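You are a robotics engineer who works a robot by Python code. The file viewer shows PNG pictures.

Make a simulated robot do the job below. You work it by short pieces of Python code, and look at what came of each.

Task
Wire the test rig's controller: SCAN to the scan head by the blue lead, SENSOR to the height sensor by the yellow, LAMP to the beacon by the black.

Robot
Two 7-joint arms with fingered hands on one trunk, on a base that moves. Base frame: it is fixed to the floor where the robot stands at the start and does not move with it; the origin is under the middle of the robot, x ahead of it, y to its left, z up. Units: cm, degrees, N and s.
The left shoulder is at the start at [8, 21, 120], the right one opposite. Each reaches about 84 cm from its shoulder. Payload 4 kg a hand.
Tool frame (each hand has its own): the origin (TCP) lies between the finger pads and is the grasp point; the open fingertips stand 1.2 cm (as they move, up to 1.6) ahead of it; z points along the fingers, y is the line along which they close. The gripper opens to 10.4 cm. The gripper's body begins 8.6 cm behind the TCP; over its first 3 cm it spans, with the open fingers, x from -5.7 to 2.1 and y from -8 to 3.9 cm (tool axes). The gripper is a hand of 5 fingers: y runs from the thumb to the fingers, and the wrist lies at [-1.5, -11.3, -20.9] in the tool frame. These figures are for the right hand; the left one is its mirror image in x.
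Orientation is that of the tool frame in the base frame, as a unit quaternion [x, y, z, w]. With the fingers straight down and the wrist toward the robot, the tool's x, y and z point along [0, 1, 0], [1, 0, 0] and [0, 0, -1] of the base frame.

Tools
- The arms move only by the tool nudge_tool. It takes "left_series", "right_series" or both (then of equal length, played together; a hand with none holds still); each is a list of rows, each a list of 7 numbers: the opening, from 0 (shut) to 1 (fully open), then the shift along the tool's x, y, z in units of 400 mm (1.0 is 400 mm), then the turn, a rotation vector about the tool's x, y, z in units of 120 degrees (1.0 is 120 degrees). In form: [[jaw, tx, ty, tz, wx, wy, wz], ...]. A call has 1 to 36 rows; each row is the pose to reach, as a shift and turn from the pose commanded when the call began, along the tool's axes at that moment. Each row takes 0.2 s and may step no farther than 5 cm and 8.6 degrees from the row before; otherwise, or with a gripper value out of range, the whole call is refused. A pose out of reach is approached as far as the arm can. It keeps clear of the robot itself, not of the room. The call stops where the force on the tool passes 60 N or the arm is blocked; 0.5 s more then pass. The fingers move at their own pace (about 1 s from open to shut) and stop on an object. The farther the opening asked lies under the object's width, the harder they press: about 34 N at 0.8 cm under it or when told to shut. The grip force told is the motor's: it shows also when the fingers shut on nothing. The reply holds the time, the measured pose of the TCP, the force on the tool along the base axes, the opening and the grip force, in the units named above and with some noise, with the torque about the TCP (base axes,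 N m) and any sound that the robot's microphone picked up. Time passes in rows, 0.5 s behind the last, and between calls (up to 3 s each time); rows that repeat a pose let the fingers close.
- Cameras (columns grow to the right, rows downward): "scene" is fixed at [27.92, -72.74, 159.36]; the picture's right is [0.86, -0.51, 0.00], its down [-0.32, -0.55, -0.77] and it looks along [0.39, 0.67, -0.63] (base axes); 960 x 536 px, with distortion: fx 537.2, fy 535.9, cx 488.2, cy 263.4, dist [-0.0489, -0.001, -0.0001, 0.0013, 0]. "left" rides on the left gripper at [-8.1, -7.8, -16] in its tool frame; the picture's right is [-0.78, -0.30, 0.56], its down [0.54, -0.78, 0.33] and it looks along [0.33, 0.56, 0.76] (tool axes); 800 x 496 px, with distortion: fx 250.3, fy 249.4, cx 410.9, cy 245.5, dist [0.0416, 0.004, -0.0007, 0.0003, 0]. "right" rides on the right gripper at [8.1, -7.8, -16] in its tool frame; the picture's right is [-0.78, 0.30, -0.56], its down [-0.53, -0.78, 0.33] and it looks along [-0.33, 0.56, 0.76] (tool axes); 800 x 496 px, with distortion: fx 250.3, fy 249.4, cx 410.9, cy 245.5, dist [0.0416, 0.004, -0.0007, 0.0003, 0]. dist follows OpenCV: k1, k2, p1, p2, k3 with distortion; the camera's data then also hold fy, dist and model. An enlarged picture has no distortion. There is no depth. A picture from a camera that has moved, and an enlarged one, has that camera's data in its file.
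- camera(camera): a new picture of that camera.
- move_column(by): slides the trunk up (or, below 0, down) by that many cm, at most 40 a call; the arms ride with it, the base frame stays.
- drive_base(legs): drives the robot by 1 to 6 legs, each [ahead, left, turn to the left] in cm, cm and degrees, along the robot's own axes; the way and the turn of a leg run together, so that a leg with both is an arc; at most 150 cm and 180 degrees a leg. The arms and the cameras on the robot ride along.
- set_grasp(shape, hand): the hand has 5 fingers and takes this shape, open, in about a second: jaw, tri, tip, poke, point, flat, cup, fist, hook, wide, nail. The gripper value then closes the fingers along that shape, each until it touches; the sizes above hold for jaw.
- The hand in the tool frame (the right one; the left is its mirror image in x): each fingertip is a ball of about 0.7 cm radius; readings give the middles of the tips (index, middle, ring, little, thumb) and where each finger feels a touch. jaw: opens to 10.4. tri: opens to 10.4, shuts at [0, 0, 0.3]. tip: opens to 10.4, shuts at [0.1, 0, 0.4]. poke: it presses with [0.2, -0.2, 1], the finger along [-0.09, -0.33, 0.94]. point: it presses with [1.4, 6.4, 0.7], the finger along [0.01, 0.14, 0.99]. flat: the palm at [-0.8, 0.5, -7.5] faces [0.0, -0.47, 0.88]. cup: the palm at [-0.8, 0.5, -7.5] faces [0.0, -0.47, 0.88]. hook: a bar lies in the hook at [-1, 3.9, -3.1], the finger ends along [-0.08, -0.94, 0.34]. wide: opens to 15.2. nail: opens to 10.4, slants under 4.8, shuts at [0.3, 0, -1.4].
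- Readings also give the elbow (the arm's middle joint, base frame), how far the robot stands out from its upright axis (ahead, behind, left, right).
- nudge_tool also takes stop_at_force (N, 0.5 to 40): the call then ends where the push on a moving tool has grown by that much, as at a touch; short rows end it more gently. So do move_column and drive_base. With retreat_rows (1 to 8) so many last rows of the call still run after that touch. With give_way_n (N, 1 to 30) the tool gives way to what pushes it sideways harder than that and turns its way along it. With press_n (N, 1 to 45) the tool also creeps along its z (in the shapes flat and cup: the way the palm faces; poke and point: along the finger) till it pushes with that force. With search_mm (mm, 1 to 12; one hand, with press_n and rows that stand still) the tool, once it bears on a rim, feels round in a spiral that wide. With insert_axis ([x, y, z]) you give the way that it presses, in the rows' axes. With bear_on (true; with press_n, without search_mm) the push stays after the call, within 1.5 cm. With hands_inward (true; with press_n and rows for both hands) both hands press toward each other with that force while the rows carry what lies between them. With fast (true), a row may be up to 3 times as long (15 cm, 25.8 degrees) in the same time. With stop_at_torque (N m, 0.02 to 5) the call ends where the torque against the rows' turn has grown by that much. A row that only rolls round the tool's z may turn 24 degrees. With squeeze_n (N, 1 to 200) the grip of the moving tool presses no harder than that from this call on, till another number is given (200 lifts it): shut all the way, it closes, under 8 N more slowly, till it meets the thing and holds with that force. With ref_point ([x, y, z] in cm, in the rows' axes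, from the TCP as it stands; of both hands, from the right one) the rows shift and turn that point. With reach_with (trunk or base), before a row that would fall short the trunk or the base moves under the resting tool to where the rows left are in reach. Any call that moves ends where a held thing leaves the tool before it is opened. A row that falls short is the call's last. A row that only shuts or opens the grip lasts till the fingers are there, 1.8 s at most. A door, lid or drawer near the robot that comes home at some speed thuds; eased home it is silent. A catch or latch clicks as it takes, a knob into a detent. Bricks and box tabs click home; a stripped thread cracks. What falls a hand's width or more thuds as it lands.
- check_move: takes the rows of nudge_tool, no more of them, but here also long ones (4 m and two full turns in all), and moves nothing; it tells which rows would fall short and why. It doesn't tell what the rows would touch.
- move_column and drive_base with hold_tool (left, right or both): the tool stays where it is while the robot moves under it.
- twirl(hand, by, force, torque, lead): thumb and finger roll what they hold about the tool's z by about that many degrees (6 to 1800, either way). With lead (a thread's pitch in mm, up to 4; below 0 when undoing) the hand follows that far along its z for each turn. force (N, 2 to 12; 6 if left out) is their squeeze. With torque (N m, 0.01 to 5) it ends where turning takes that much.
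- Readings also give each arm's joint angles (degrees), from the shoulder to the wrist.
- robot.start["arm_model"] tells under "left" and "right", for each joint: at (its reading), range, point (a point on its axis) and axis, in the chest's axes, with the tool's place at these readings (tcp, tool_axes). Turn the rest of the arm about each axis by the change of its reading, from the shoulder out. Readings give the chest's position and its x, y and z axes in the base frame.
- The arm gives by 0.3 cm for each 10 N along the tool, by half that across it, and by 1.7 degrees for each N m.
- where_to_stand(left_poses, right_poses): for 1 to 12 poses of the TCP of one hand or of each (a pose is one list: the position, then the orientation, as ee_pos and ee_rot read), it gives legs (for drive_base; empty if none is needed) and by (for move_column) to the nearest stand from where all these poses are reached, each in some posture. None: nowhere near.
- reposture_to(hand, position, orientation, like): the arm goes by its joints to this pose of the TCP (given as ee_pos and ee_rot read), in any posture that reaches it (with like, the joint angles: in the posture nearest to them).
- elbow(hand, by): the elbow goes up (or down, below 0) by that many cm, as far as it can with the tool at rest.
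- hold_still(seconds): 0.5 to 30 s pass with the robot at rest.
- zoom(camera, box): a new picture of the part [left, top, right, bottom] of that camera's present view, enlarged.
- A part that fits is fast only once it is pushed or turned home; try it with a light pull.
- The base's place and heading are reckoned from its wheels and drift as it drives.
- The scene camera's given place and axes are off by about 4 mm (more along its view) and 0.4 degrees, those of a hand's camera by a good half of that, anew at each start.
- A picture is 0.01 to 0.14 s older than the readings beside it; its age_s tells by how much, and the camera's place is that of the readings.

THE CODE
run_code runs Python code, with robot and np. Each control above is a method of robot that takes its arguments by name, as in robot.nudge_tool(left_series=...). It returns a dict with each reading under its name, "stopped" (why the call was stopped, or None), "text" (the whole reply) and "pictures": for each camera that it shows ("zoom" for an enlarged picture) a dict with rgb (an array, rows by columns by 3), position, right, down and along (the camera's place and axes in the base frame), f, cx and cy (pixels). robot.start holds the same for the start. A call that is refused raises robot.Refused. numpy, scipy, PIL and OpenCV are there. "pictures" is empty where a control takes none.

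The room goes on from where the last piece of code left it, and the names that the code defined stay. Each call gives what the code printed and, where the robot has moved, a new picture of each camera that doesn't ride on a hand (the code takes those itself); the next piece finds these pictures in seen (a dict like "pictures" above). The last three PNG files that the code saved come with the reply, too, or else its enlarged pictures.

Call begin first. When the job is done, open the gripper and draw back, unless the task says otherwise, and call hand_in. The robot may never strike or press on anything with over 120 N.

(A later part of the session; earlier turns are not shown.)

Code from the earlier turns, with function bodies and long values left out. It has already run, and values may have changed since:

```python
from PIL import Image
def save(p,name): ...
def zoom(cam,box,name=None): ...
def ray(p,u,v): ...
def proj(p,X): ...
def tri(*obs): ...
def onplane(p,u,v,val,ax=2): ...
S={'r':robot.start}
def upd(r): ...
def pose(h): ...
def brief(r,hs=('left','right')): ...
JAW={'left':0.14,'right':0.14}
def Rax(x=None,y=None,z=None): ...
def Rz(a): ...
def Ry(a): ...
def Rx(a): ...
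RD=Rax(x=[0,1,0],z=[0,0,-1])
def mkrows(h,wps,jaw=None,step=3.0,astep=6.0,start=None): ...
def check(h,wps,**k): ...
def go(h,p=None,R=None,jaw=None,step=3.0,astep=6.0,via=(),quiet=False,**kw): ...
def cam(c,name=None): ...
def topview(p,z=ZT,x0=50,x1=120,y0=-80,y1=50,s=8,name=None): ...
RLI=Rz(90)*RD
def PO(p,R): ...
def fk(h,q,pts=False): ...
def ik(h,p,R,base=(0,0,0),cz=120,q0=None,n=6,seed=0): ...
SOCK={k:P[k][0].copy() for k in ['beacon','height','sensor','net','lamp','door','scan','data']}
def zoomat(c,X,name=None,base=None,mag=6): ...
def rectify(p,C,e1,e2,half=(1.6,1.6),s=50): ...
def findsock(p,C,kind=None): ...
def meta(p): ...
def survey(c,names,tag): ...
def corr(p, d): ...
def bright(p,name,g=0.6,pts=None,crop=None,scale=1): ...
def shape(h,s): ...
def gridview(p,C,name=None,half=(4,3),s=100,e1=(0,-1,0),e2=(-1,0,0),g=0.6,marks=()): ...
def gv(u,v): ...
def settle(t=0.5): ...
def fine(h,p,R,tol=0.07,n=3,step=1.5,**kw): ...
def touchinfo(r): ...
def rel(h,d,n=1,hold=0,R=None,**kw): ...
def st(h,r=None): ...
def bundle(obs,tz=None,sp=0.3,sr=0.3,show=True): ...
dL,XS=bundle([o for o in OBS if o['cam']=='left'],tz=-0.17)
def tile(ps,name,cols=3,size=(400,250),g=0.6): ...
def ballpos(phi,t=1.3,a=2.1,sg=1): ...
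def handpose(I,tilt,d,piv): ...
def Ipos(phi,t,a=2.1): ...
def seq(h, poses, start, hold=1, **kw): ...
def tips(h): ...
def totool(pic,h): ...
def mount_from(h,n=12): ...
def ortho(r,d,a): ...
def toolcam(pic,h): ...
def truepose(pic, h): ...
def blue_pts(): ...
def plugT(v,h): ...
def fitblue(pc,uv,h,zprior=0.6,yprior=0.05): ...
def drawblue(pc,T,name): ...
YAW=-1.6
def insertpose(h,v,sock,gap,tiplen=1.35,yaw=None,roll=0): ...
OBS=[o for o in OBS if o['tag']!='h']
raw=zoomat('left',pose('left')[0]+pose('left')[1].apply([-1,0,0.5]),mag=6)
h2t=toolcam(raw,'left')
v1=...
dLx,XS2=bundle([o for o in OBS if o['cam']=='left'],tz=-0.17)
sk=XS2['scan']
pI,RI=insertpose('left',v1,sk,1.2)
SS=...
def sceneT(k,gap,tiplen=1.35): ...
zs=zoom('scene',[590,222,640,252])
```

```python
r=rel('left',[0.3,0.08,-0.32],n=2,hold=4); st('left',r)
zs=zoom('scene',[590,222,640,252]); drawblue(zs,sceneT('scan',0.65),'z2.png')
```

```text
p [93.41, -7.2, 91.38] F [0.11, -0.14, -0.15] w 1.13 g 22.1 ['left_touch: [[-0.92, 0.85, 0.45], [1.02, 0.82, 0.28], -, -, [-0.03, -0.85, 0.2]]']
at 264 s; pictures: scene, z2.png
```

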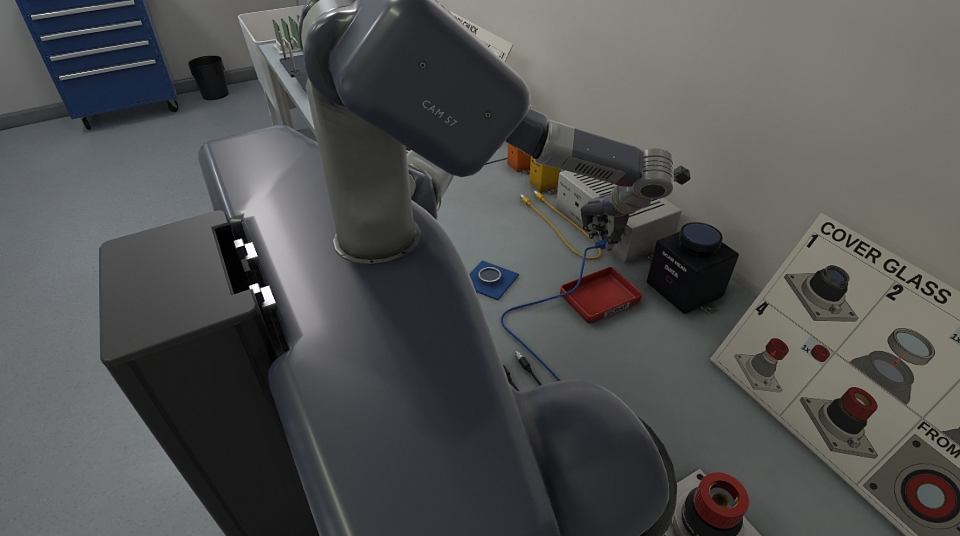

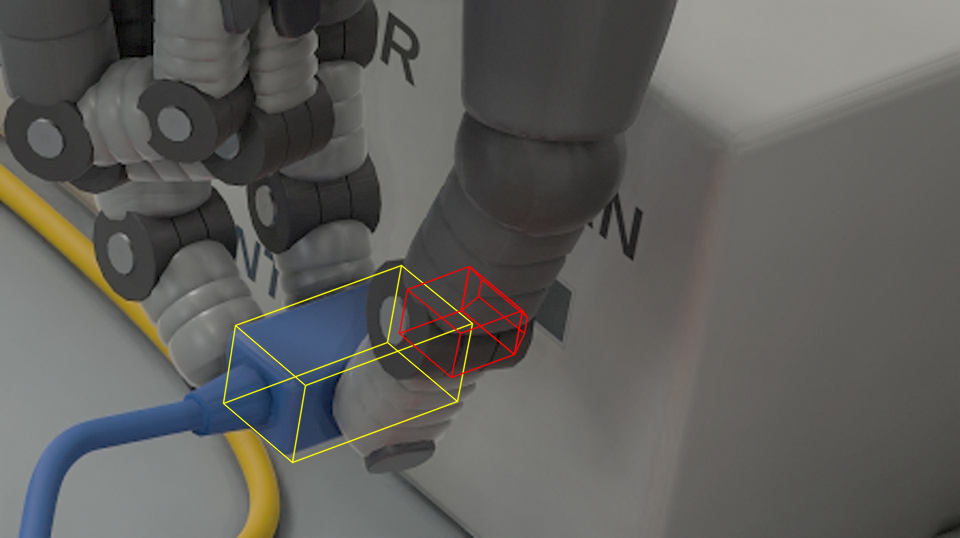

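```python
nI=Rz(YAW).apply([1,0,0])
for i in range(12):
    r=rel('left',nI*0.2,hold=3); F=np.array(r['left_mean force']); print(r['left_ee_pos'],F,r['left_width'],[l for l in r['text'].split('\n') if 'sound' in l or 'heard' in l])
    if np.linalg.norm(F)>3: break
zs=zoom('scene',[590,222,640,252]); drawblue(zs,sceneT('scan',0),'z2.png')
```

```text
[93.46, -7.21, 91.43] [ 0.05 -0.1   0.14] 1.13 []
[93.69, -7.32, 91.42] [ 0.21  0.15 -0.14] 1.13 []
[93.83, -7.37, 91.49] [ 0.13  0.08 -0.12] 1.12 []
[93.97, -7.4, 91.6] [0.   0.27 0.19] 1.12 []
[94.13, -7.36, 91.59] [-2.64  0.34 -0.39] 1.13 []
[94.17, -7.33, 91.59] [-6.58  0.92  0.08] 1.12 []
at 270 s; pictures: scene, z2.png
```

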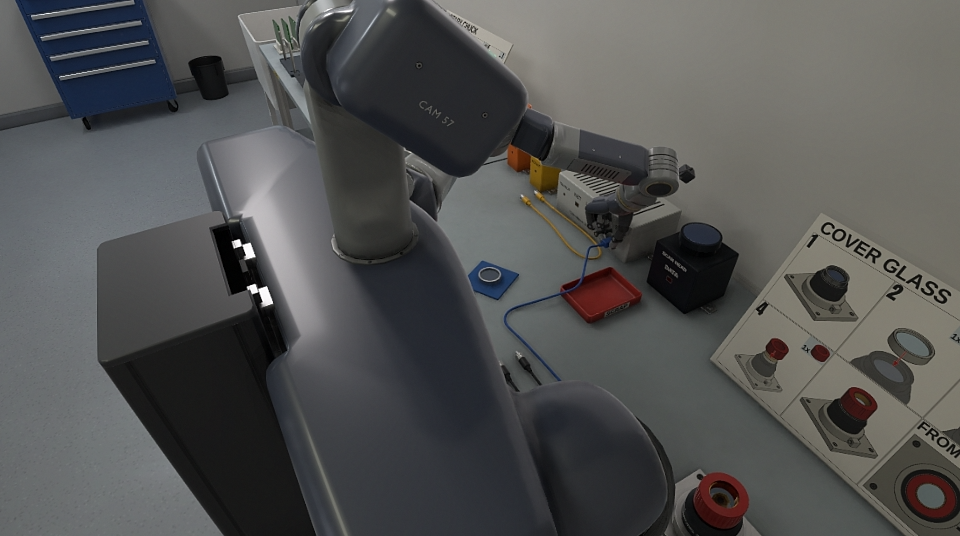

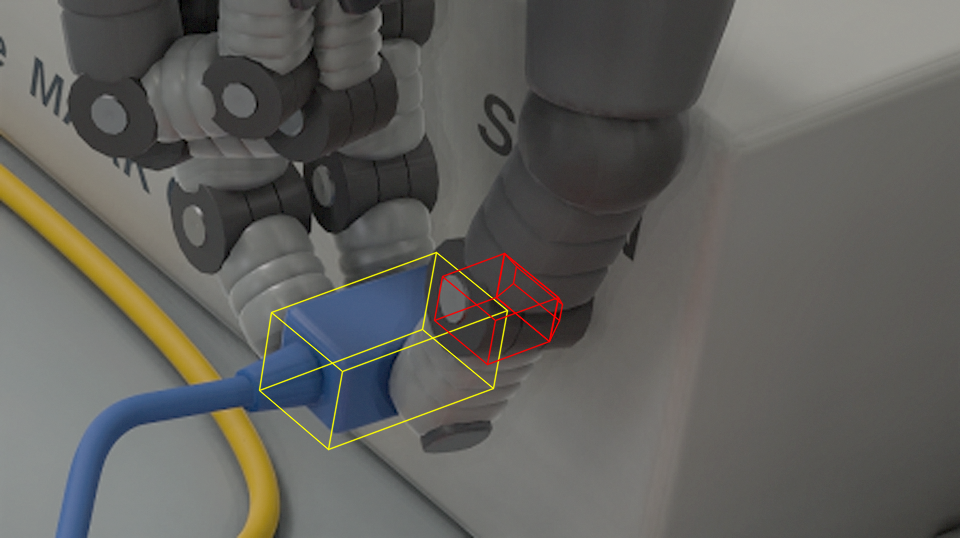

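```python
def extra(r):
    return [l for l in r['text'].split('\n') if not any(l.startswith(x) for x in ('time','left_','right_','trunk travel','robot x','stands out','chest ','left joints allow','right joints allow'))]
def search(h,press=12,mm=4,n=None,rows=3):
    p,R=pose(h); ax=[float(x) for x in R.inv().apply(nI if n is None else n)]
    r=upd(robot.nudge_tool(**{h+'_series':[[JAW[h],0,0,0,0,0,0]]*rows},press_n=press,search_mm=mm,insert_axis=ax)); st(h,r); print(extra(r), r[h+'_moment']); return r
r=search('left',12,4)
zs=zoom('scene',[590,222,640,252]); drawblue(zs,sceneT('scan',-1.35),'z2.png')
```

```text
p [94.97, -7.08, 91.48] F [-4.49, -0.03, -0.47] w 1.06 g 21.7 ['left_touch: [[-0.91, 0.85, 0.46], [0.85, 0.86, 0.29], -, -, [-0.01, -0.78, 0.2]]', 'the left tool went since the first touch: [0.68, 0.28, -0.07]', 'stopped in row 3 (left hand): it sank and bears again, or is held from two sides; the commanded pose is now the measured one']
['the left tool went since the first touch: [0.68, 0.28, -0.07]', 'stopped in row 3 (left hand): it sank and bears again, or is held from two sides; the commanded pose is now the measured one'] [0.01, -0.05, 0.05]
at 276 s; pictures: scene, z2.png
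```

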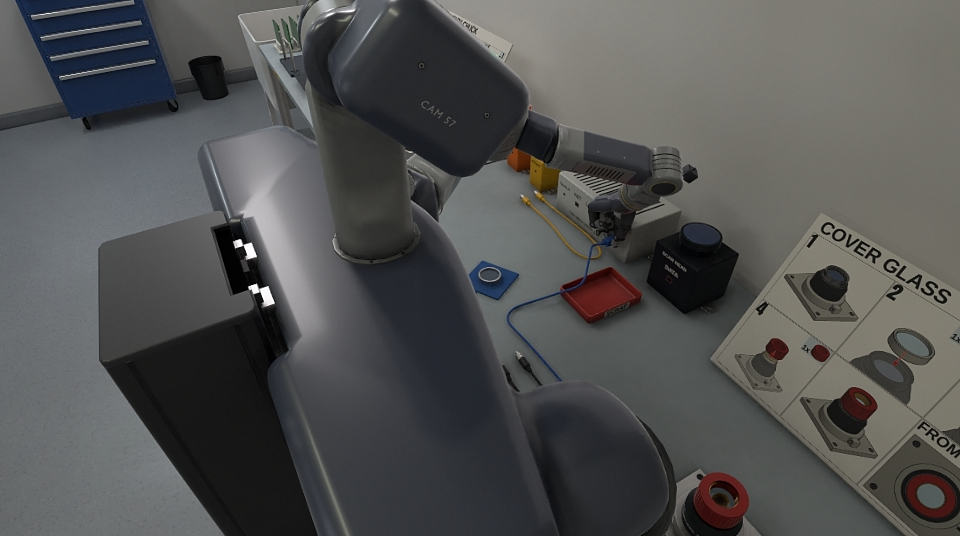

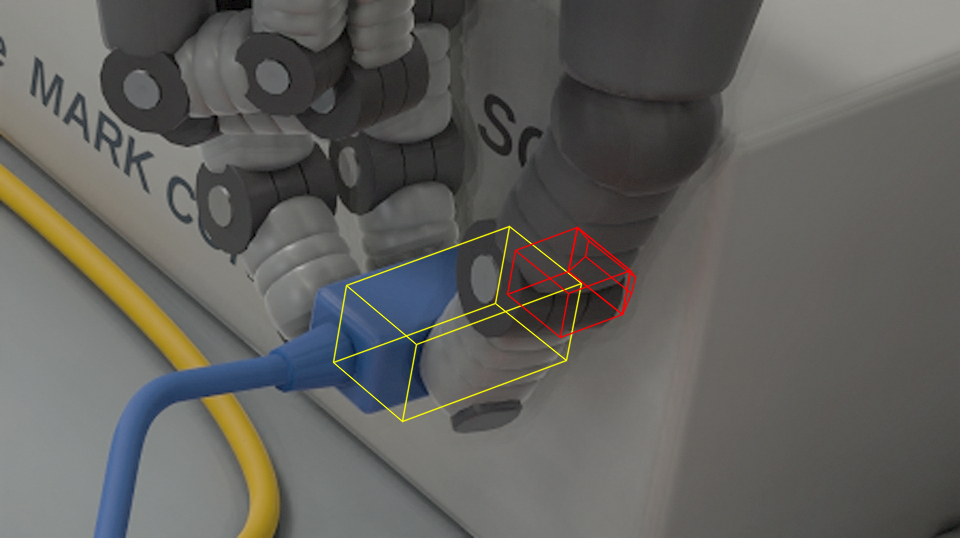

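```python
def pushsteps(h,n,step=0.15,fmax=20,ax=None):
    for i in range(n):
        r=rel(h,(nI if ax is None else ax)*step,hold=3); F=np.array(r[h+'_mean force']); print(r[h+'_ee_pos'],F,r[h+'_moment'],r[h+'_width'],r.get(h+'_touch'),extra(r))
        if np.linalg.norm(F)>fmax or r['stopped']: break
pushsteps('left',8,0.15,19)
zs=zoom('scene',[590,222,640,252]); drawblue(zs,sceneT('scan',-1.35),'z2.png')
```

```text
[95.01, -7.06, 91.49] [-7.66 -0.66 -0.49] [0.06, -0.04, 0.06] 1.06 [[-0.85, 0.79, 0.42], [0.91, 0.79, 0.25], None, None, [-0.05, -0.77, 0.2]] []
[95.05, -7.08, 91.39] [-10.86   0.05  -0.69] [0.03, -0.1, 0.11] 1.07 [[-0.89, 0.76, 0.39], [0.87, 0.78, 0.37], None, None, [0.03, -0.76, 0.19]] []
[95.09, -7.09, 91.38] [-12.93   0.81   0.02] [0.05, -0.15, 0.13] 1.07 [[-0.86, 0.82, 0.39], [0.85, 0.7, 0.36], None, None, [0.1, -0.84, 0.25]] []
[95.07, -7.08, 91.46] [-15.12  -0.2   -0.47] [0.09, -0.25, 0.11] 1.12 [[-0.74, 0.82, 0.36], [0.89, 0.74, 0.29], None, None, [-0.02, -0.77, 0.18]] []
[95.09, -7.09, 91.46] [-16.3    0.46   0.69] [0.07, -0.24, 0.21] 1.12 [[-0.76, 0.82, 0.47], [0.84, 0.81, 0.31], None, None, [0.08, -0.67, 0.16]] []
[95.21, -7.07, 91.4] [-18.21  -0.13   0.31] [0.09, -0.36, 0.31] 1.03 [[-0.77, 0.77, 0.41], [1.13, 0.78, 0.31], None, None, [0.17, -0.83, 0.13]] []
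[95.24, -7.06, 91.39] [-21.3    0.63   0.2 ] [0.09, -0.42, 0.38] 1.03 [[-1.66, 2.88, -3.96], [0.97, 0.8, 0.31], None, None, [0.18, -0.78, 0.19]] []
at 282 s; pictures: scene, z2.png
```

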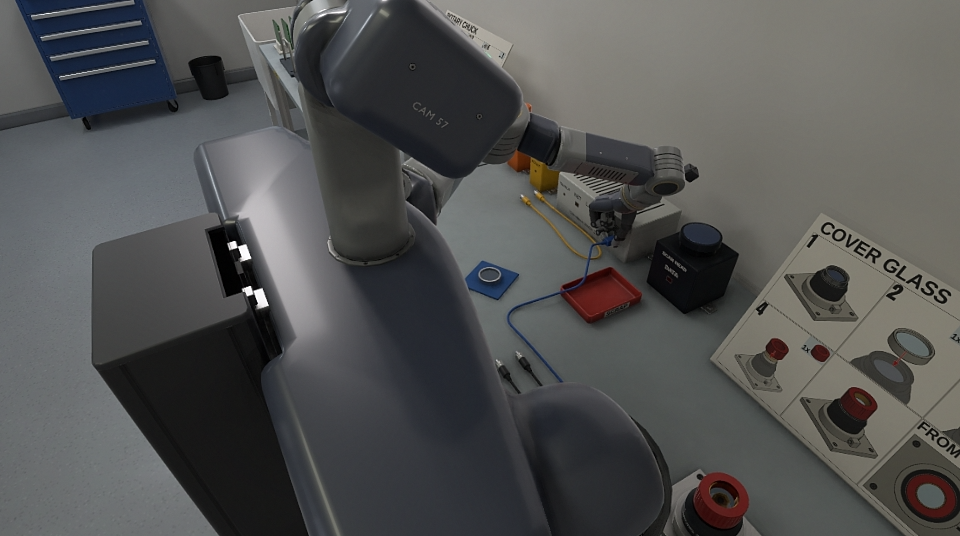

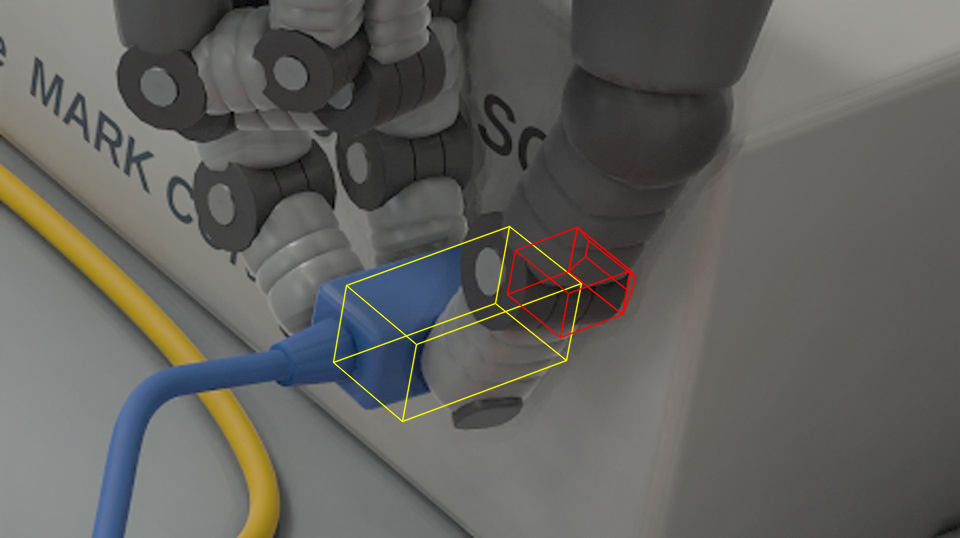

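```python
r=rel('left',-nI*1.0,n=5,hold=3); st('left',r)
for i in range(5):
    F=np.array(r['left_mean force'])
    if F[0]>-1.0: break
    r=rel('left',-nI*0.12,hold=3); st('left',r)
JAW['left']=0.27; r=rel('left',[0,0,0],hold=3); st('left',r)
r=rel('left',-nI*0.6,hold=0)
r=rel('left',[0,0,4.5],n=5,hold=1)
r=go('left',[84,-13,96],Rz(70)*RD); settle()
s1=corr(zoomat('left',SOCK['scan']-nI*1.5,mag=6),dL); bright(s1,'z1.png')
zs=zoom('scene',[590,222,640,252]); drawblue(zs,sceneT('scan',-1.35),'z2.png')
```

```text
p [95.01, -7.1, 91.43] F [-3.74, 0.61, -0.71] w 1.05 g 21.9 ['left_touch: [[-0.88, 0.82, 0.45], [0.95, 0.83, 0.28], -, -, [0.07, -0.78, 0.21]]']
p [94.96, -7.1, 91.43] F [0.92, 0.09, -1.39] w 1.05 g 21.8 ['left_touch: [[-0.91, 0.79, 0.38], [1.0, 0.82, 0.29], -, -, [0.08, -0.87, 0.23]]']
p [94.85, -7.13, 91.5] F [-0.08, -0.06, -0.27] w 3.0 g 0.1 ['left_touch: [[-1.92, 3.6, -4.04], -, -, -, -]']
t=290.5 stopped=None
 left p=[83.97, -12.94, 95.97] q=[0.173, 0.985, 0.001, 0.0] F=[0.2, 0.4, 0.1] M=[0.01, 0.01, 0.01] w=2.86 g=0.1
at 291 s; pictures: scene, z1.png, z2.png
```

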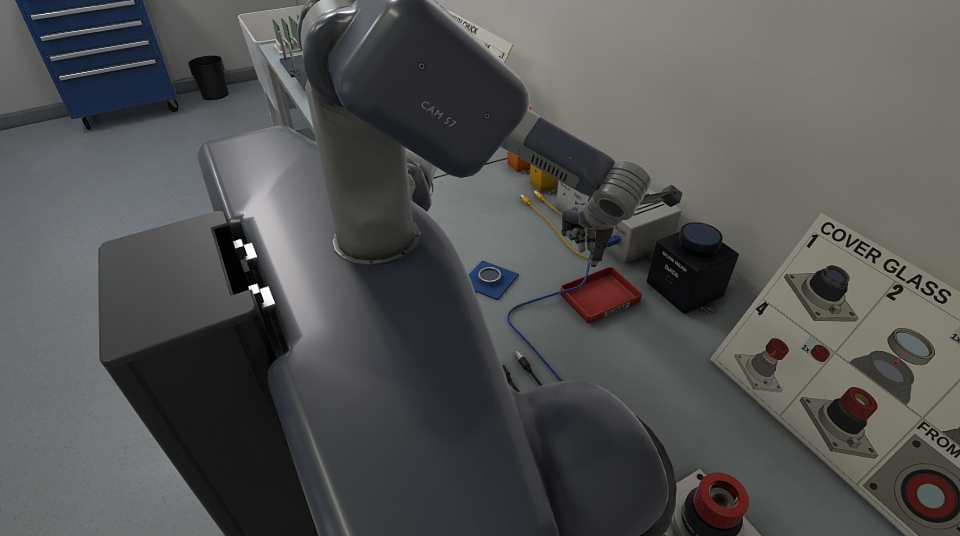

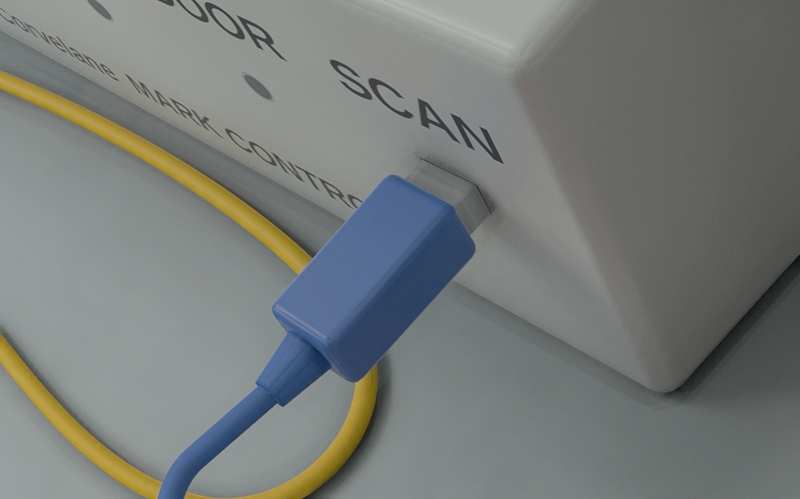

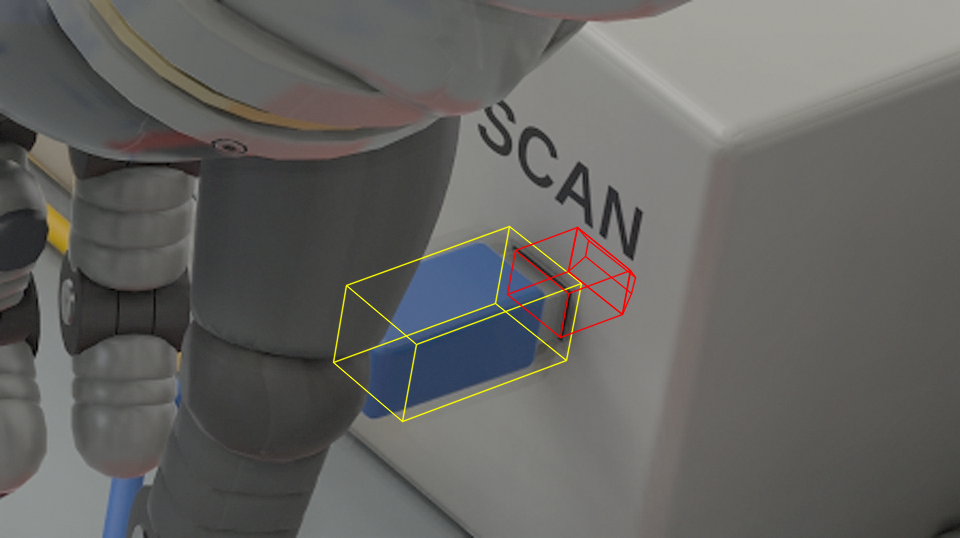

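```python
RT=Rz(YAW)*Ry(-15)*RLI
gp=np.array([94.6,-7.1,91.15])-RT.apply([0,0,0.33])
check('left',[(gp+[-1,0,4],RT),(gp,RT),(gp+[1,0,0],RT)])
r=go('left',gp+[-1,0,4],RT,jaw=0.3); fine('left',gp+[0,0,2.2],RT,tol=0.15)
raw=zoomat('left',gp+[0,0,-0.3],mag=5); bright(raw,'z1.png')
r=go('left',gp,RT,step=0.3,stop_at_force=4); settle(); st('left')
raw=zoomat('left',gp+[0,0,-0.3],mag=5); bright(raw,'z2.png')
zs=zoom('scene',[590,222,640,252]); drawblue(zs,sceneT('scan',-1.35),'z3.png')
```

```text
every row is in reach
left fingertips at the last pose, as now bent (base frame): [[96.4, -5.1, 91.2], [94.7, -5.0, 90.7], [91.5, -7.7, 96.0], [90.2, -7.8, 96.4], [95.3, -9.4, 91.0]]
t=292.3 stopped=None
 left p=[93.56, -7.08, 95.31] q=[0.016, 0.991, -0.006, 0.131] F=[0.0, 0.4, 0.3] M=[0.0, -0.01, 0.0] w=3.09 g=0.2
t=294.5 stopped=None
 left p=[94.57, -7.03, 93.69] q=[0.016, 0.991, -0.001, 0.132] F=[-0.3, 0.6, 0.0] M=[-0.01, -0.02, 0.01] w=3.09 g=0.0
t=296.4 stopped=None
 left p=[94.19, -6.99, 91.57] q=[0.012, 0.991, -0.003, 0.13] F=[0.8, 0.5, -0.3] M=[0.0, 0.0, -0.02] w=3.09 g=0.1
p [94.18, -6.97, 91.58] F [0.04, 0.08, -0.1] w 3.09 g 0.2 []
at 297 s; pictures: scene, z1.png, z2.png, z3.png
```

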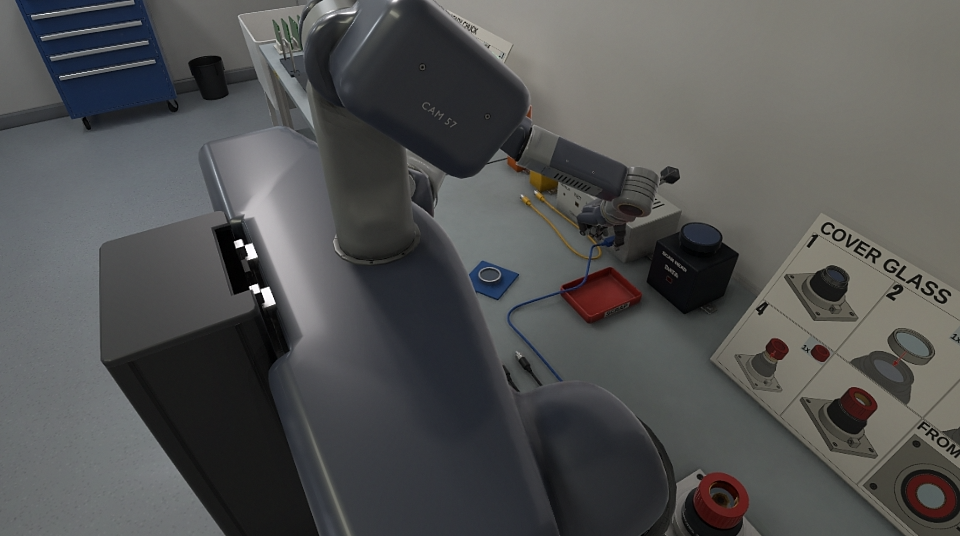

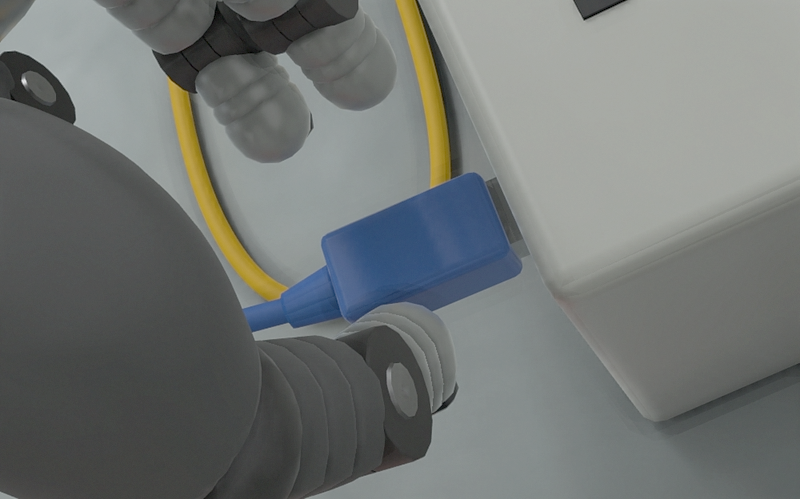

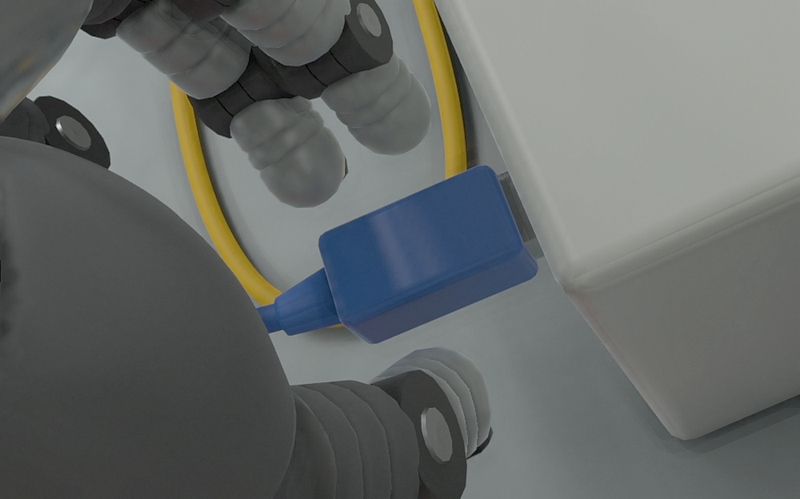

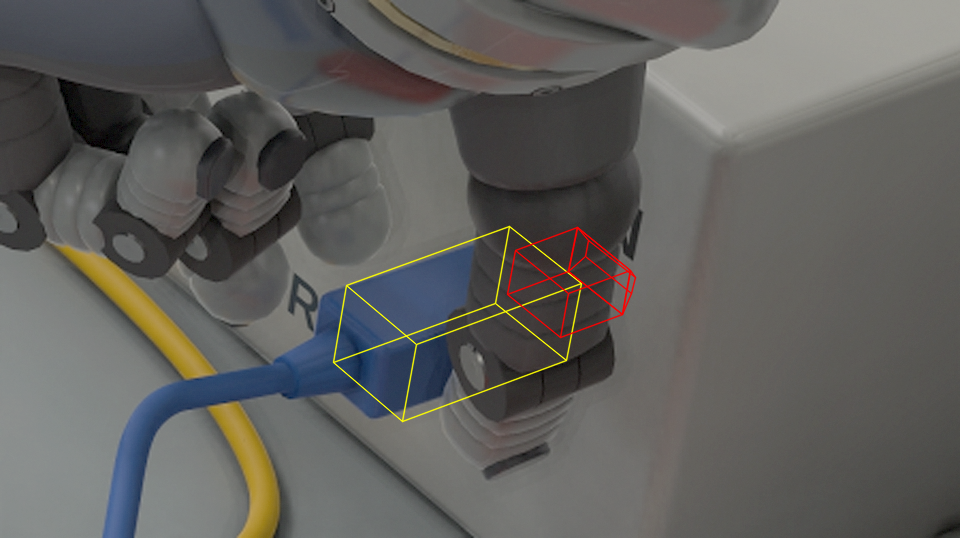

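```python
gridview(corr(raw,dL),[94.5,-7,91.8],'z1.png',half=(3,3),s=100)
fine('left',gp+[0,-0.05,-0.08],RT,tol=0.1)
JAW['left']=0.0; r=rel('left',[0,0,0],hold=4,squeeze_n=30); st('left',r); print(r['left_moment'])
raw=zoomat('left',gp+[0,0,-0.3],mag=5); bright(raw,'z2.png')
```

```text
t=300.1 stopped=None
 left p=[94.69, -7.18, 91.38] q=[0.017, 0.991, -0.002, 0.131] F=[-0.8, -1.0, -0.5] M=[-0.02, 0.01, -0.01] w=3.09 g=0.1
p [94.45, -7.05, 91.3] F [-0.15, 0.7, 0.16] w 0.82 g 29.7 ['left_touch: [[-1.17, 0.73, 0.42], [0.97, 0.73, 0.41], -, -, [0.01, -0.87, 0.28]]']
[-0.02, -0.03, 0.07]
at 302 s; pictures: scene, z1.png, z2.png
```

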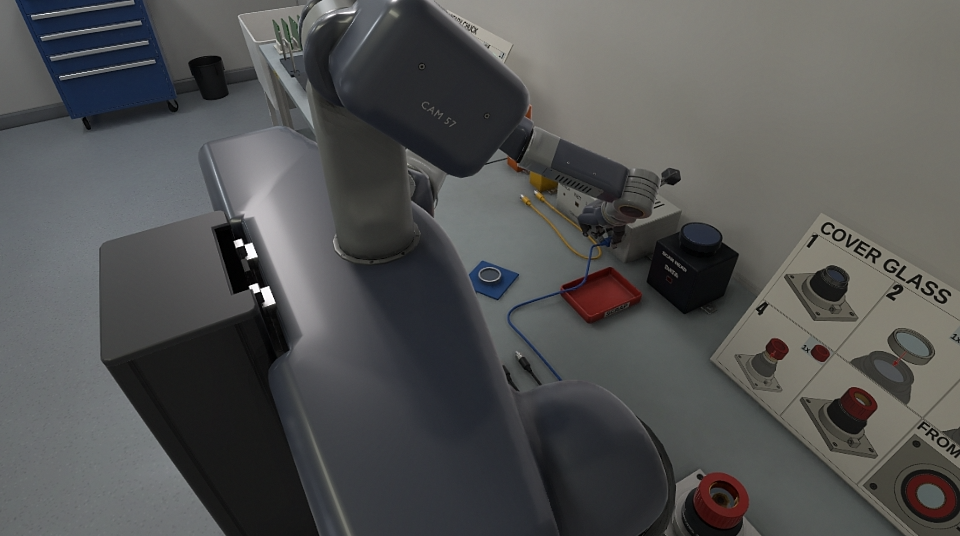

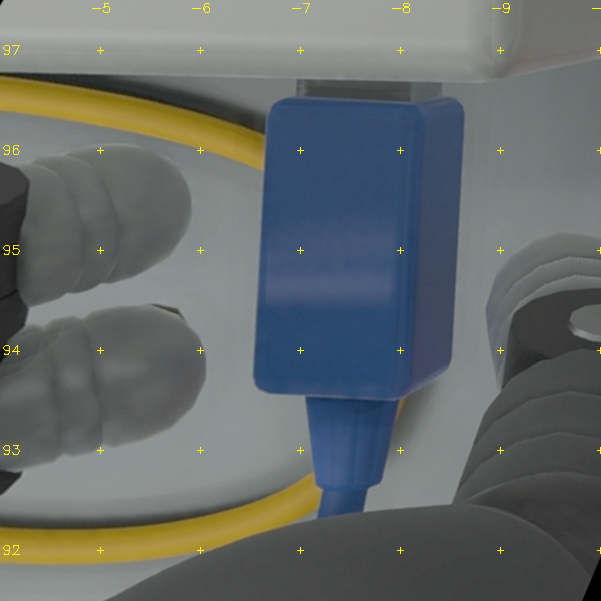

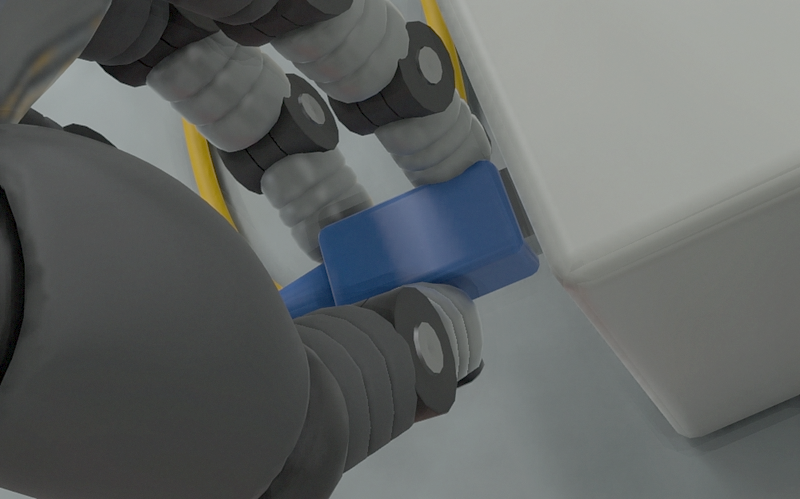

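```python
pushsteps('left',10,0.18,22)
raw=zoomat('left',gp+[0,0,-0.3],mag=5); bright(raw,'z2.png')
zs=zoom('scene',[590,222,640,252]); drawblue(zs,sceneT('scan',-1.35),'z3.png')
```

```text
[94.66, -7.38, 91.21] [-2.21  1.33  0.63] [0.04, -0.04, -0.05] 0.87 [[-0.65, 0.85, 0.34], [1.13, 0.62, 0.31], None, None, [0.04, -0.87, 0.28]] []
[94.7, -7.35, 91.24] [-6.95 -0.48  0.41] [-0.02, -0.02, -0.03] 0.86 [[-0.69, 0.69, 0.36], [1.11, 0.61, 0.2], None, None, [-0.01, -0.92, 0.27]] []
[94.76, -7.14, 91.41] [-7.73  0.51  0.75] [0.01, 0.02, 0.02] 0.95 [[-0.81, 0.67, 0.32], [1.0, 0.62, 0.35], None, None, [0.13, -0.88, 0.16]] []
[95.15, -7.13, 91.34] [-7.85  1.23  0.9 ] [0.03, 0.0, 0.0] 0.98 [[-0.88, 0.6, 0.36], [1.39, 0.66, 0.33], None, None, [0.34, -0.92, 0.25]] []
[94.97, -7.0, 91.4] [-9.32  2.33  0.26] [0.01, 0.01, 0.04] 0.79 [[-0.9, 0.62, 0.35], [0.49, 0.71, 0.31], None, None, [0.15, -0.89, 0.2]] []
[95.37, -7.21, 91.39] [-8.99  0.35  0.25] [0.04, -0.03, -0.02] 0.96 [[-0.94, 0.7, 0.35], [1.41, 0.52, 0.27], None, None, [0.05, -1.02, 0.16]] ['heard: snap']
[95.4, -7.1, 91.17] [-10.85   0.87   0.77] [-0.02, 0.05, -0.04] 0.9 [[-0.56, 0.74, 0.26], [0.6, 0.59, 0.36], None, None, [0.09, -1.0, 0.24]] []
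[95.35, -7.13, 91.18] [-13.29   2.29   1.22] [-0.02, 0.1, 0.23] 0.79 [[-1.13, 0.7, 0.71], [0.76, 0.6, 0.38], None, None, [0.16, -0.95, 0.17]] []
[95.36, -7.12, 91.19] [-17.1    2.54  -0.12] [-0.04, 0.09, 0.22] 0.79 [[-1.12, 0.7, 0.62], [0.78, 0.6, 0.27], None, None, [0.13, -1.02, 0.23]] []
[95.37, -7.1, 91.19] [-20.03   1.8   -0.14] [-0.05, 0.11, 0.23] 0.79 [[-1.21, 0.81, 0.64], [0.79, 0.52, 0.26], None, None, [0.27, -1.02, 0.22]] []
at 313 s; pictures: scene, z2.png, z3.png
```

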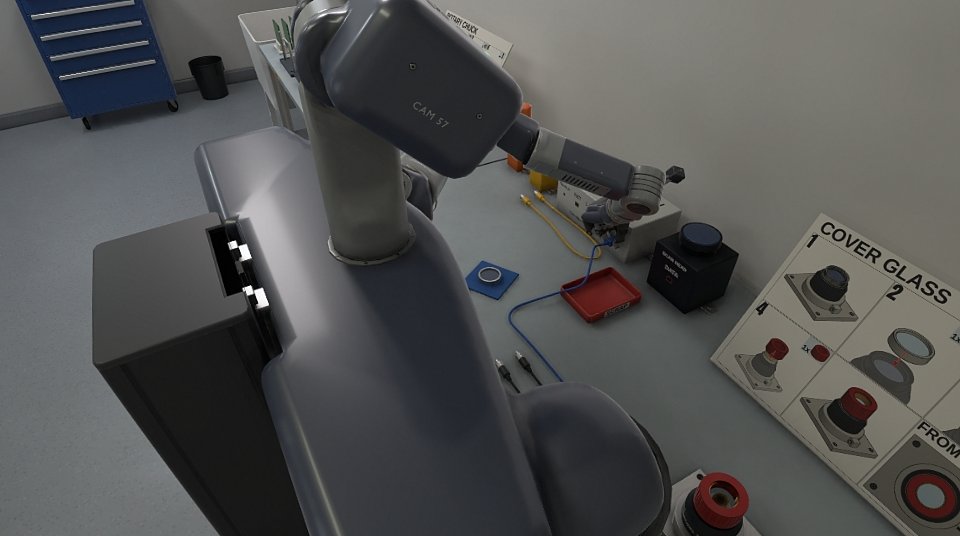

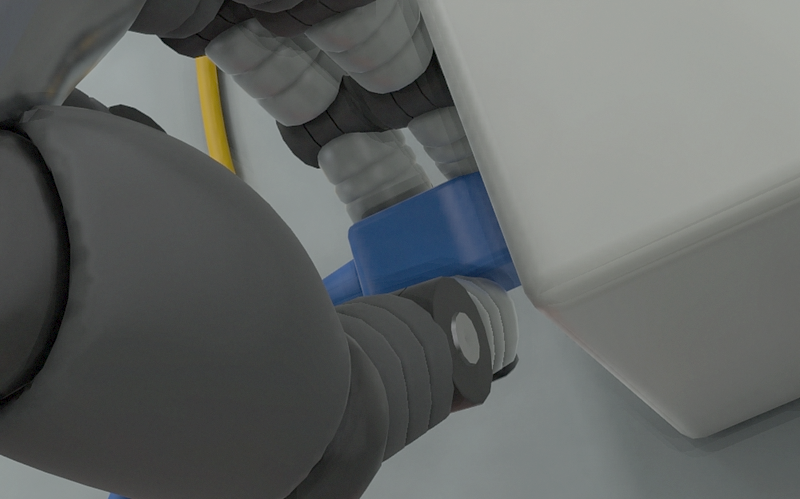

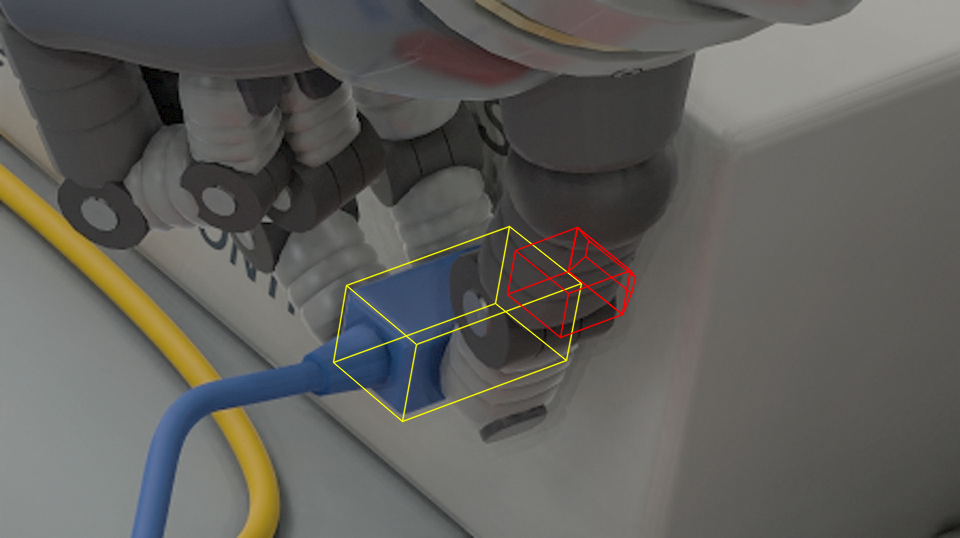

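```python
def unload_and_pull(h,pull=2.5,first=0.5):
    r=rel(h,-nI*first,n=3,hold=3,squeeze_n=20); st(h,r)
    for i in range(12):
        F=np.array(r[h+'_mean force'])
        if F@nI>pull: break
        r=rel(h,-nI*(0.15 if F@nI<-3 else 0.08),hold=3); print(r[h+'_ee_pos'],r[h+'_mean force'],extra(r))
    r=rel(h,nI*0.15,hold=3); print('relaxed',r[h+'_ee_pos'],r[h+'_mean force'],extra(r))
unload_and_pull('left')
JAW['left']=0.27; r=rel('left',[0,0,0],hold=3); st('left',r)
r=rel('left',-nI*0.6,hold=0)
r=rel('left',[-1,0,4.5],n=5,hold=1)
r=go('left',[82,-15,97],Rz(65)*RD); settle()
s1=corr(zoomat('left',SOCK['scan']-nI*1.5,mag=6),dL); bright(s1,'z1.png'); cam('left','l.png');
```

```text
p [95.52, -7.1, 91.31] F [-10.72, 1.29, 2.23] w 1.01 g 20.3 ['left_touch: [[-0.88, 0.61, 0.38], [0.81, 0.63, 0.3], -, -, [0.31, -1.02, 0.2]]']
[95.49, -7.11, 91.31] [-6.51, 1.02, 2.16] []
[95.47, -7.11, 91.33] [-3.54, 0.65, 0.69] []
[95.43, -7.06, 91.41] [-1.66, 0.19, -0.34] []
[95.38, -7.06, 91.4] [-0.43, 0.17, 1.05] []
[95.33, -7.26, 91.4] [1.93, 0.56, 1.68] []
[95.32, -7.25, 91.4] [3.26, -0.27, 1.69] []
relaxed [95.34, -7.26, 91.39] [2.51, 0.96, 1.88] []
p [95.31, -6.95, 91.13] F [0.84, 0.24, 0.39] w 2.8 g 0.0 []
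t=325.9 stopped=None
 left p=[82.15, -15.11, 96.5] q=[0.218, 0.976, 0.003, 0.0] F=[-0.8, -0.2, -0.5] M=[0.03, 0.03, 0.0] w=2.8 g=0.1
at 326 s; pictures: scene, z1.png, l.png
```

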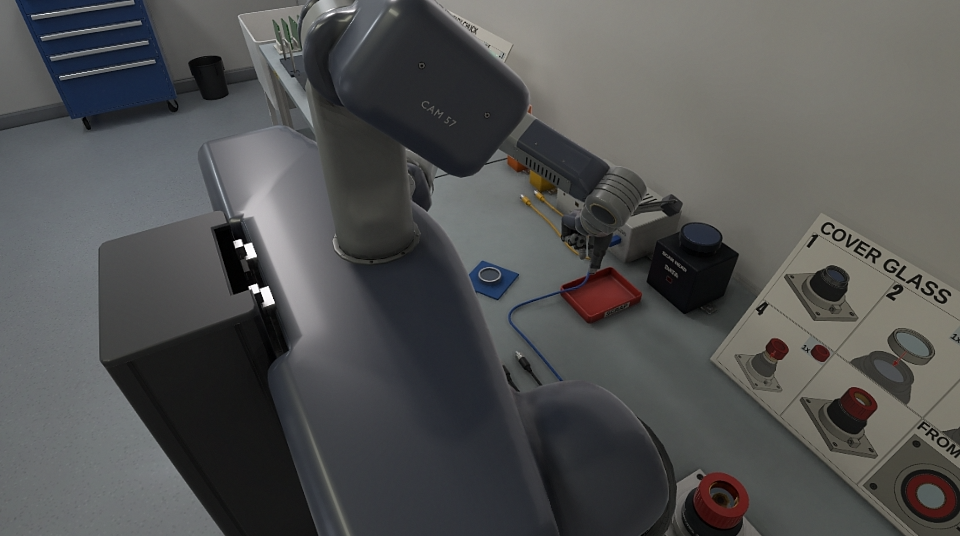

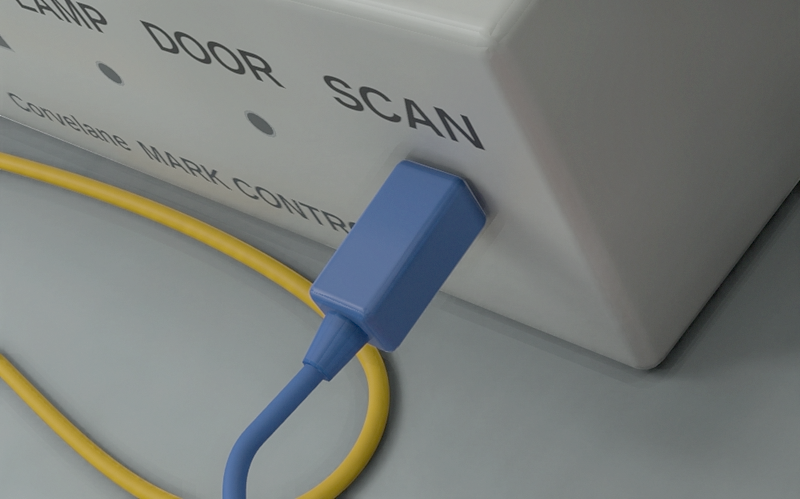

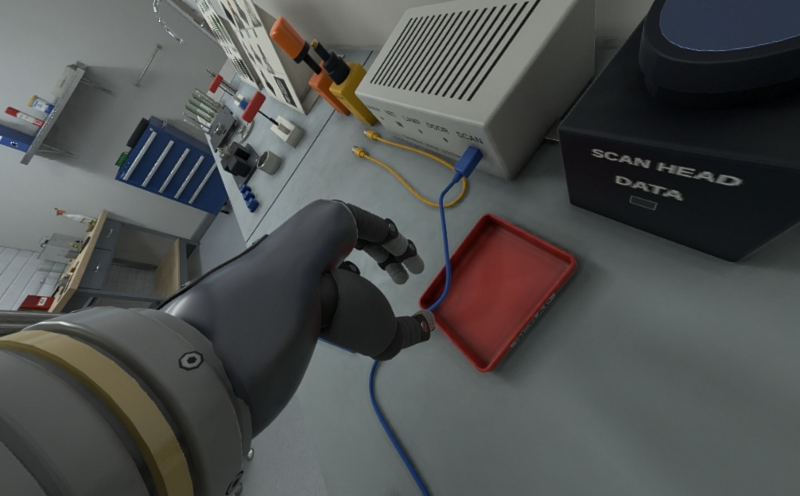

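```python
T=[survey('left',['data'],'j')]
r=go('left',[79,-22,95],Rz(85)*RD); settle()
T.append(survey('left',['data'],'k'))
Image.fromarray(np.hstack(T)).save('t.png')
dLx,XS2=bundle([o for o in OBS if o['cam']=='left'],tz=-0.17)
r=go('left',[72,-36,96],Rz(20)*RD)
r=go('left',[68,-40,93],RD); settle()
b5=corr(zoomat('left',[67.5,-41,87],mag=3),dL); gridview(b5,[67.5,-41,87.55],'z1.png',half=(5,5),s=70); cam('left','l.png');
```

```text
j data [ 96.65 -22.18  90.87] (np.float64(1.44), np.float64(1.12))
t=327.6 stopped=None
 left p=[79.12, -22.07, 95.47] q=[0.044, 0.999, 0.005, 0.002] F=[0.2, -0.3, 0.2] M=[0.04, -0.01, 0.01] w=2.8 g=0.1
k data [ 96.65 -22.05  90.63] (np.float64(1.46), np.float64(1.16))
cam [ 0.07 -0.06 -0.24] [0.12 0.08 0.15] sd [0.08 0.08 0.05] [0.13 0.15 0.16]
data [ 96.64 -22.39  91.23] [0.05 0.05 0.13]
door [97.09 -2.42 91.29] [0.06 0.08 0.14]
lamp [97.25  2.7  91.2 ] [0.09 0.11 0.17]
scan [96.97 -7.4  91.27] [0.06 0.06 0.12]
[('a', 'lamp', 0.0), ('a', 'door', 1.4), ('a', 'scan', 1.2), ('a', 'data', 0.9), ('b', 'door', 1.3), ('b', 'scan', 1.1), ('b', 'data', 0.5), ('c', 'lamp', 0.1), ('c', 'door', 0.1), ('c', 'scan', 0.1), ('c', 'data', 0.2), ('d', 'lamp', 0.3), ('d', 'door', 0.7), ('d', 'scan', 0.8), ('e', 'door', 3.4), ('e', 'scan', 3.7), ('f', 'door', 0.6), ('f', 'scan', 0.5), ('f', 'data', 0.8), ('g', 'lamp', 0.3), ('g', 'door', 0.4), ('g', 'scan', 0.5), ('g', 'data', 0.4), ('i', 'door', 1.5), ('i', 'scan', 1.5), ('j', 'data', 0.9), ('k', 'data', 0.2)]
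t=330.8 stopped=None
 left p=[71.71, -36.07, 95.8] q=[0.572, 0.82, 0.004, 0.0] F=[0.2, 0.4, -0.4] M=[0.0, -0.05, 0.01] w=2.8 g=0.1
t=332.7 stopped=None
 left p=[68.07, -39.83, 92.98] q=[0.708, 0.706, -0.001, 0.001] F=[0.0, 0.2, 0.1] M=[0.01, -0.02, 0.05] w=2.8 g=0.1
at 333 s; pictures: scene, t.png, z1.png, l.png
```

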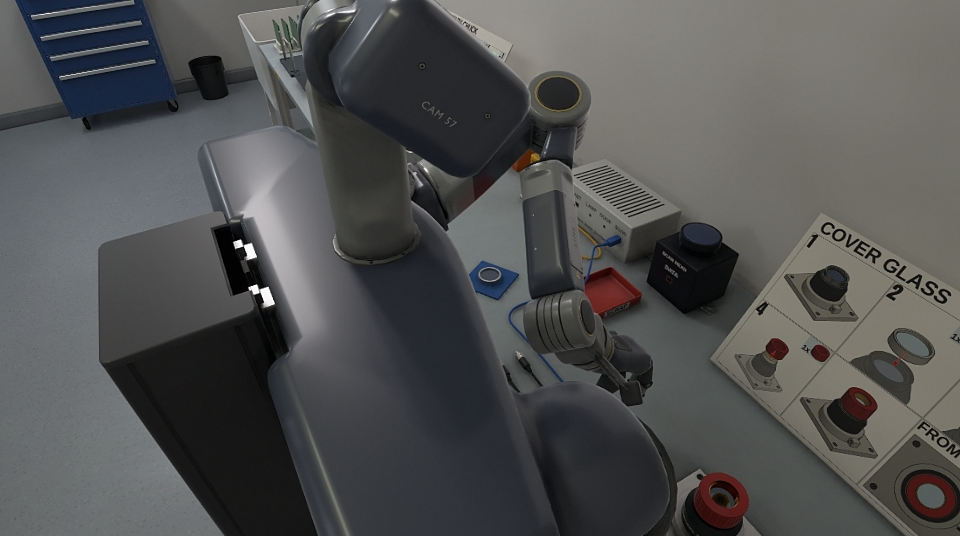

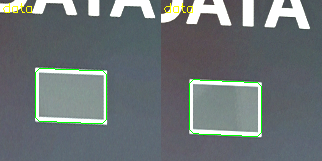

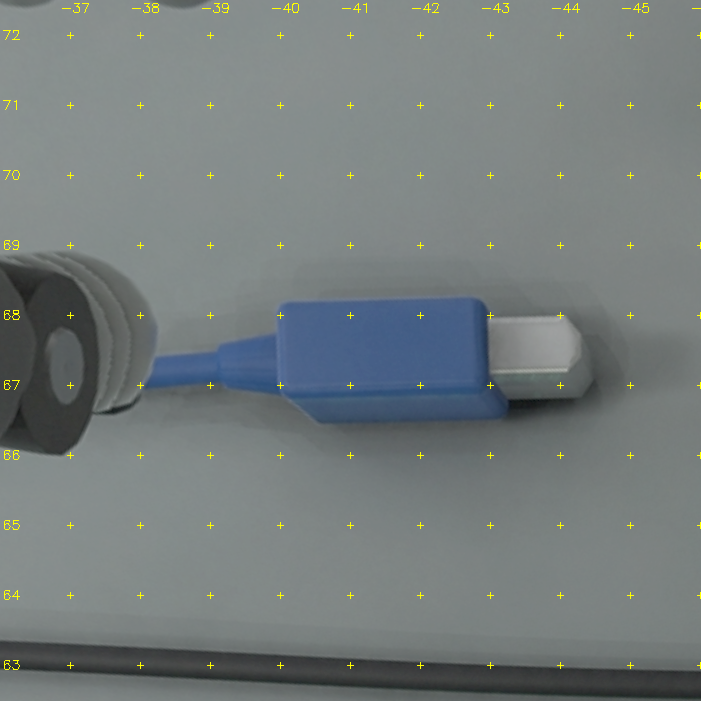

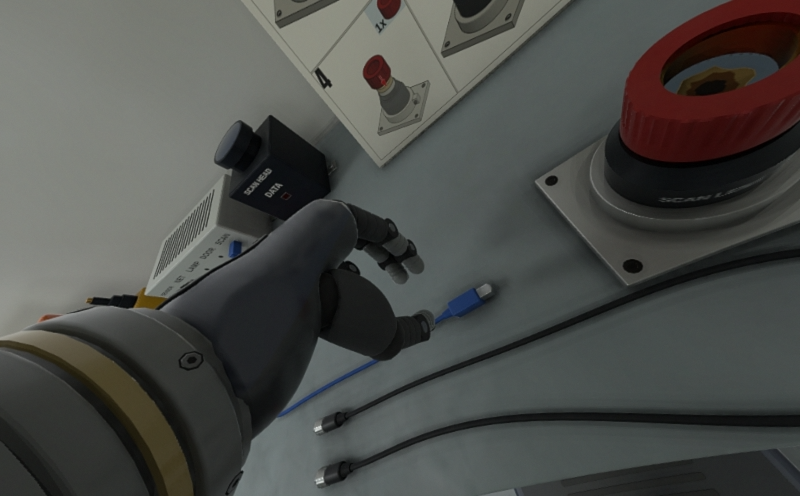

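```python
JAW['left']=0.23; r=rel('left',[0,0,0],hold=2)
fine('left',[67.5,-41.45,89.3],RD,tol=0.15)
r=go('left',[67.5,-41.45,87.38],RD,step=0.25,stop_at_force=4); r=settle(); st('left')
JAW['left']=0.0; r=rel('left',[0,0,0],hold=3,squeeze_n=18); st('left',r)
rel('left',[0,0,1.0],n=3,hold=1)
go('left',[72.5,-40.0,88.3],RD,step=0.7,quiet=True); settle()
r=go('left',[72.5,-40.0,87.38],RD,step=0.15,stop_at_force=4); 
JAW['left']=0.3; r=rel('left',[0,0,0],hold=3); st('left',r)
rel('left',[0,0,3],n=4)
JAW['left']=0.03
fine('left',[69.5,-40.0,89.8],Ry(-12)*RD,tol=0.2); print(S['r']['left_fingertips'])
b5=corr(zoomat('left',[71.5,-40.8,87],mag=4),dL); gridview(b5,[71.5,-41,87.55],'z1.png',half=(4,3.5),s=90);
```

```text
t=337.9 stopped=None
 left p=[67.39, -41.53, 89.32] q=[0.707, 0.707, -0.001, 0.0] F=[0.6, 0.6, -0.8] M=[-0.02, 0.02, 0.02] w=2.3 g=0.1
t=339.8 stopped=None
 left p=[67.38, -41.18, 87.26] q=[0.708, 0.706, 0.0, -0.001] F=[0.2, 1.5, 1.0] M=[0.03, 0.03, 0.0] w=2.3 g=0.1
p [67.39, -41.18, 87.28] F [-0.2, 0.17, -0.13] w 2.3 g 0.1 []
p [67.39, -41.19, 87.29] F [0.0, 0.04, 0.06] w 0.88 g 18.4 ['left_touch: [[-0.9, 0.51, 0.39], [0.99, 0.63, 0.3], -, -, [-0.06, -0.93, 0.33]]']
t=347.2 stopped=None
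 left p=[72.5, -40.08, 87.47] q=[0.708, 0.706, 0.0, 0.002] F=[-0.1, 0.3, -0.8] M=[-0.03, -0.03, -0.01] w=0.88 g=17.8
p [72.51, -40.08, 87.49] F [0.09, 0.12, -0.13] w 3.04 g 0.0 []
t=352.8 stopped=None
 left p=[69.55, -40.07, 89.78] q=[0.702, 0.704, 0.072, 0.073] F=[-0.1, -0.4, -0.2] M=[-0.01, 0.02, 0.01] w=0.35 g=0.1
[[-0.88, 0.8, 0.37], [0.92, 0.86, 0.38], [2.47, -0.71, -5.59], [3.64, -0.89, -6.25], [0.06, -0.94, 0.35]]
at 353 s; pictures: scene, z1.png
```

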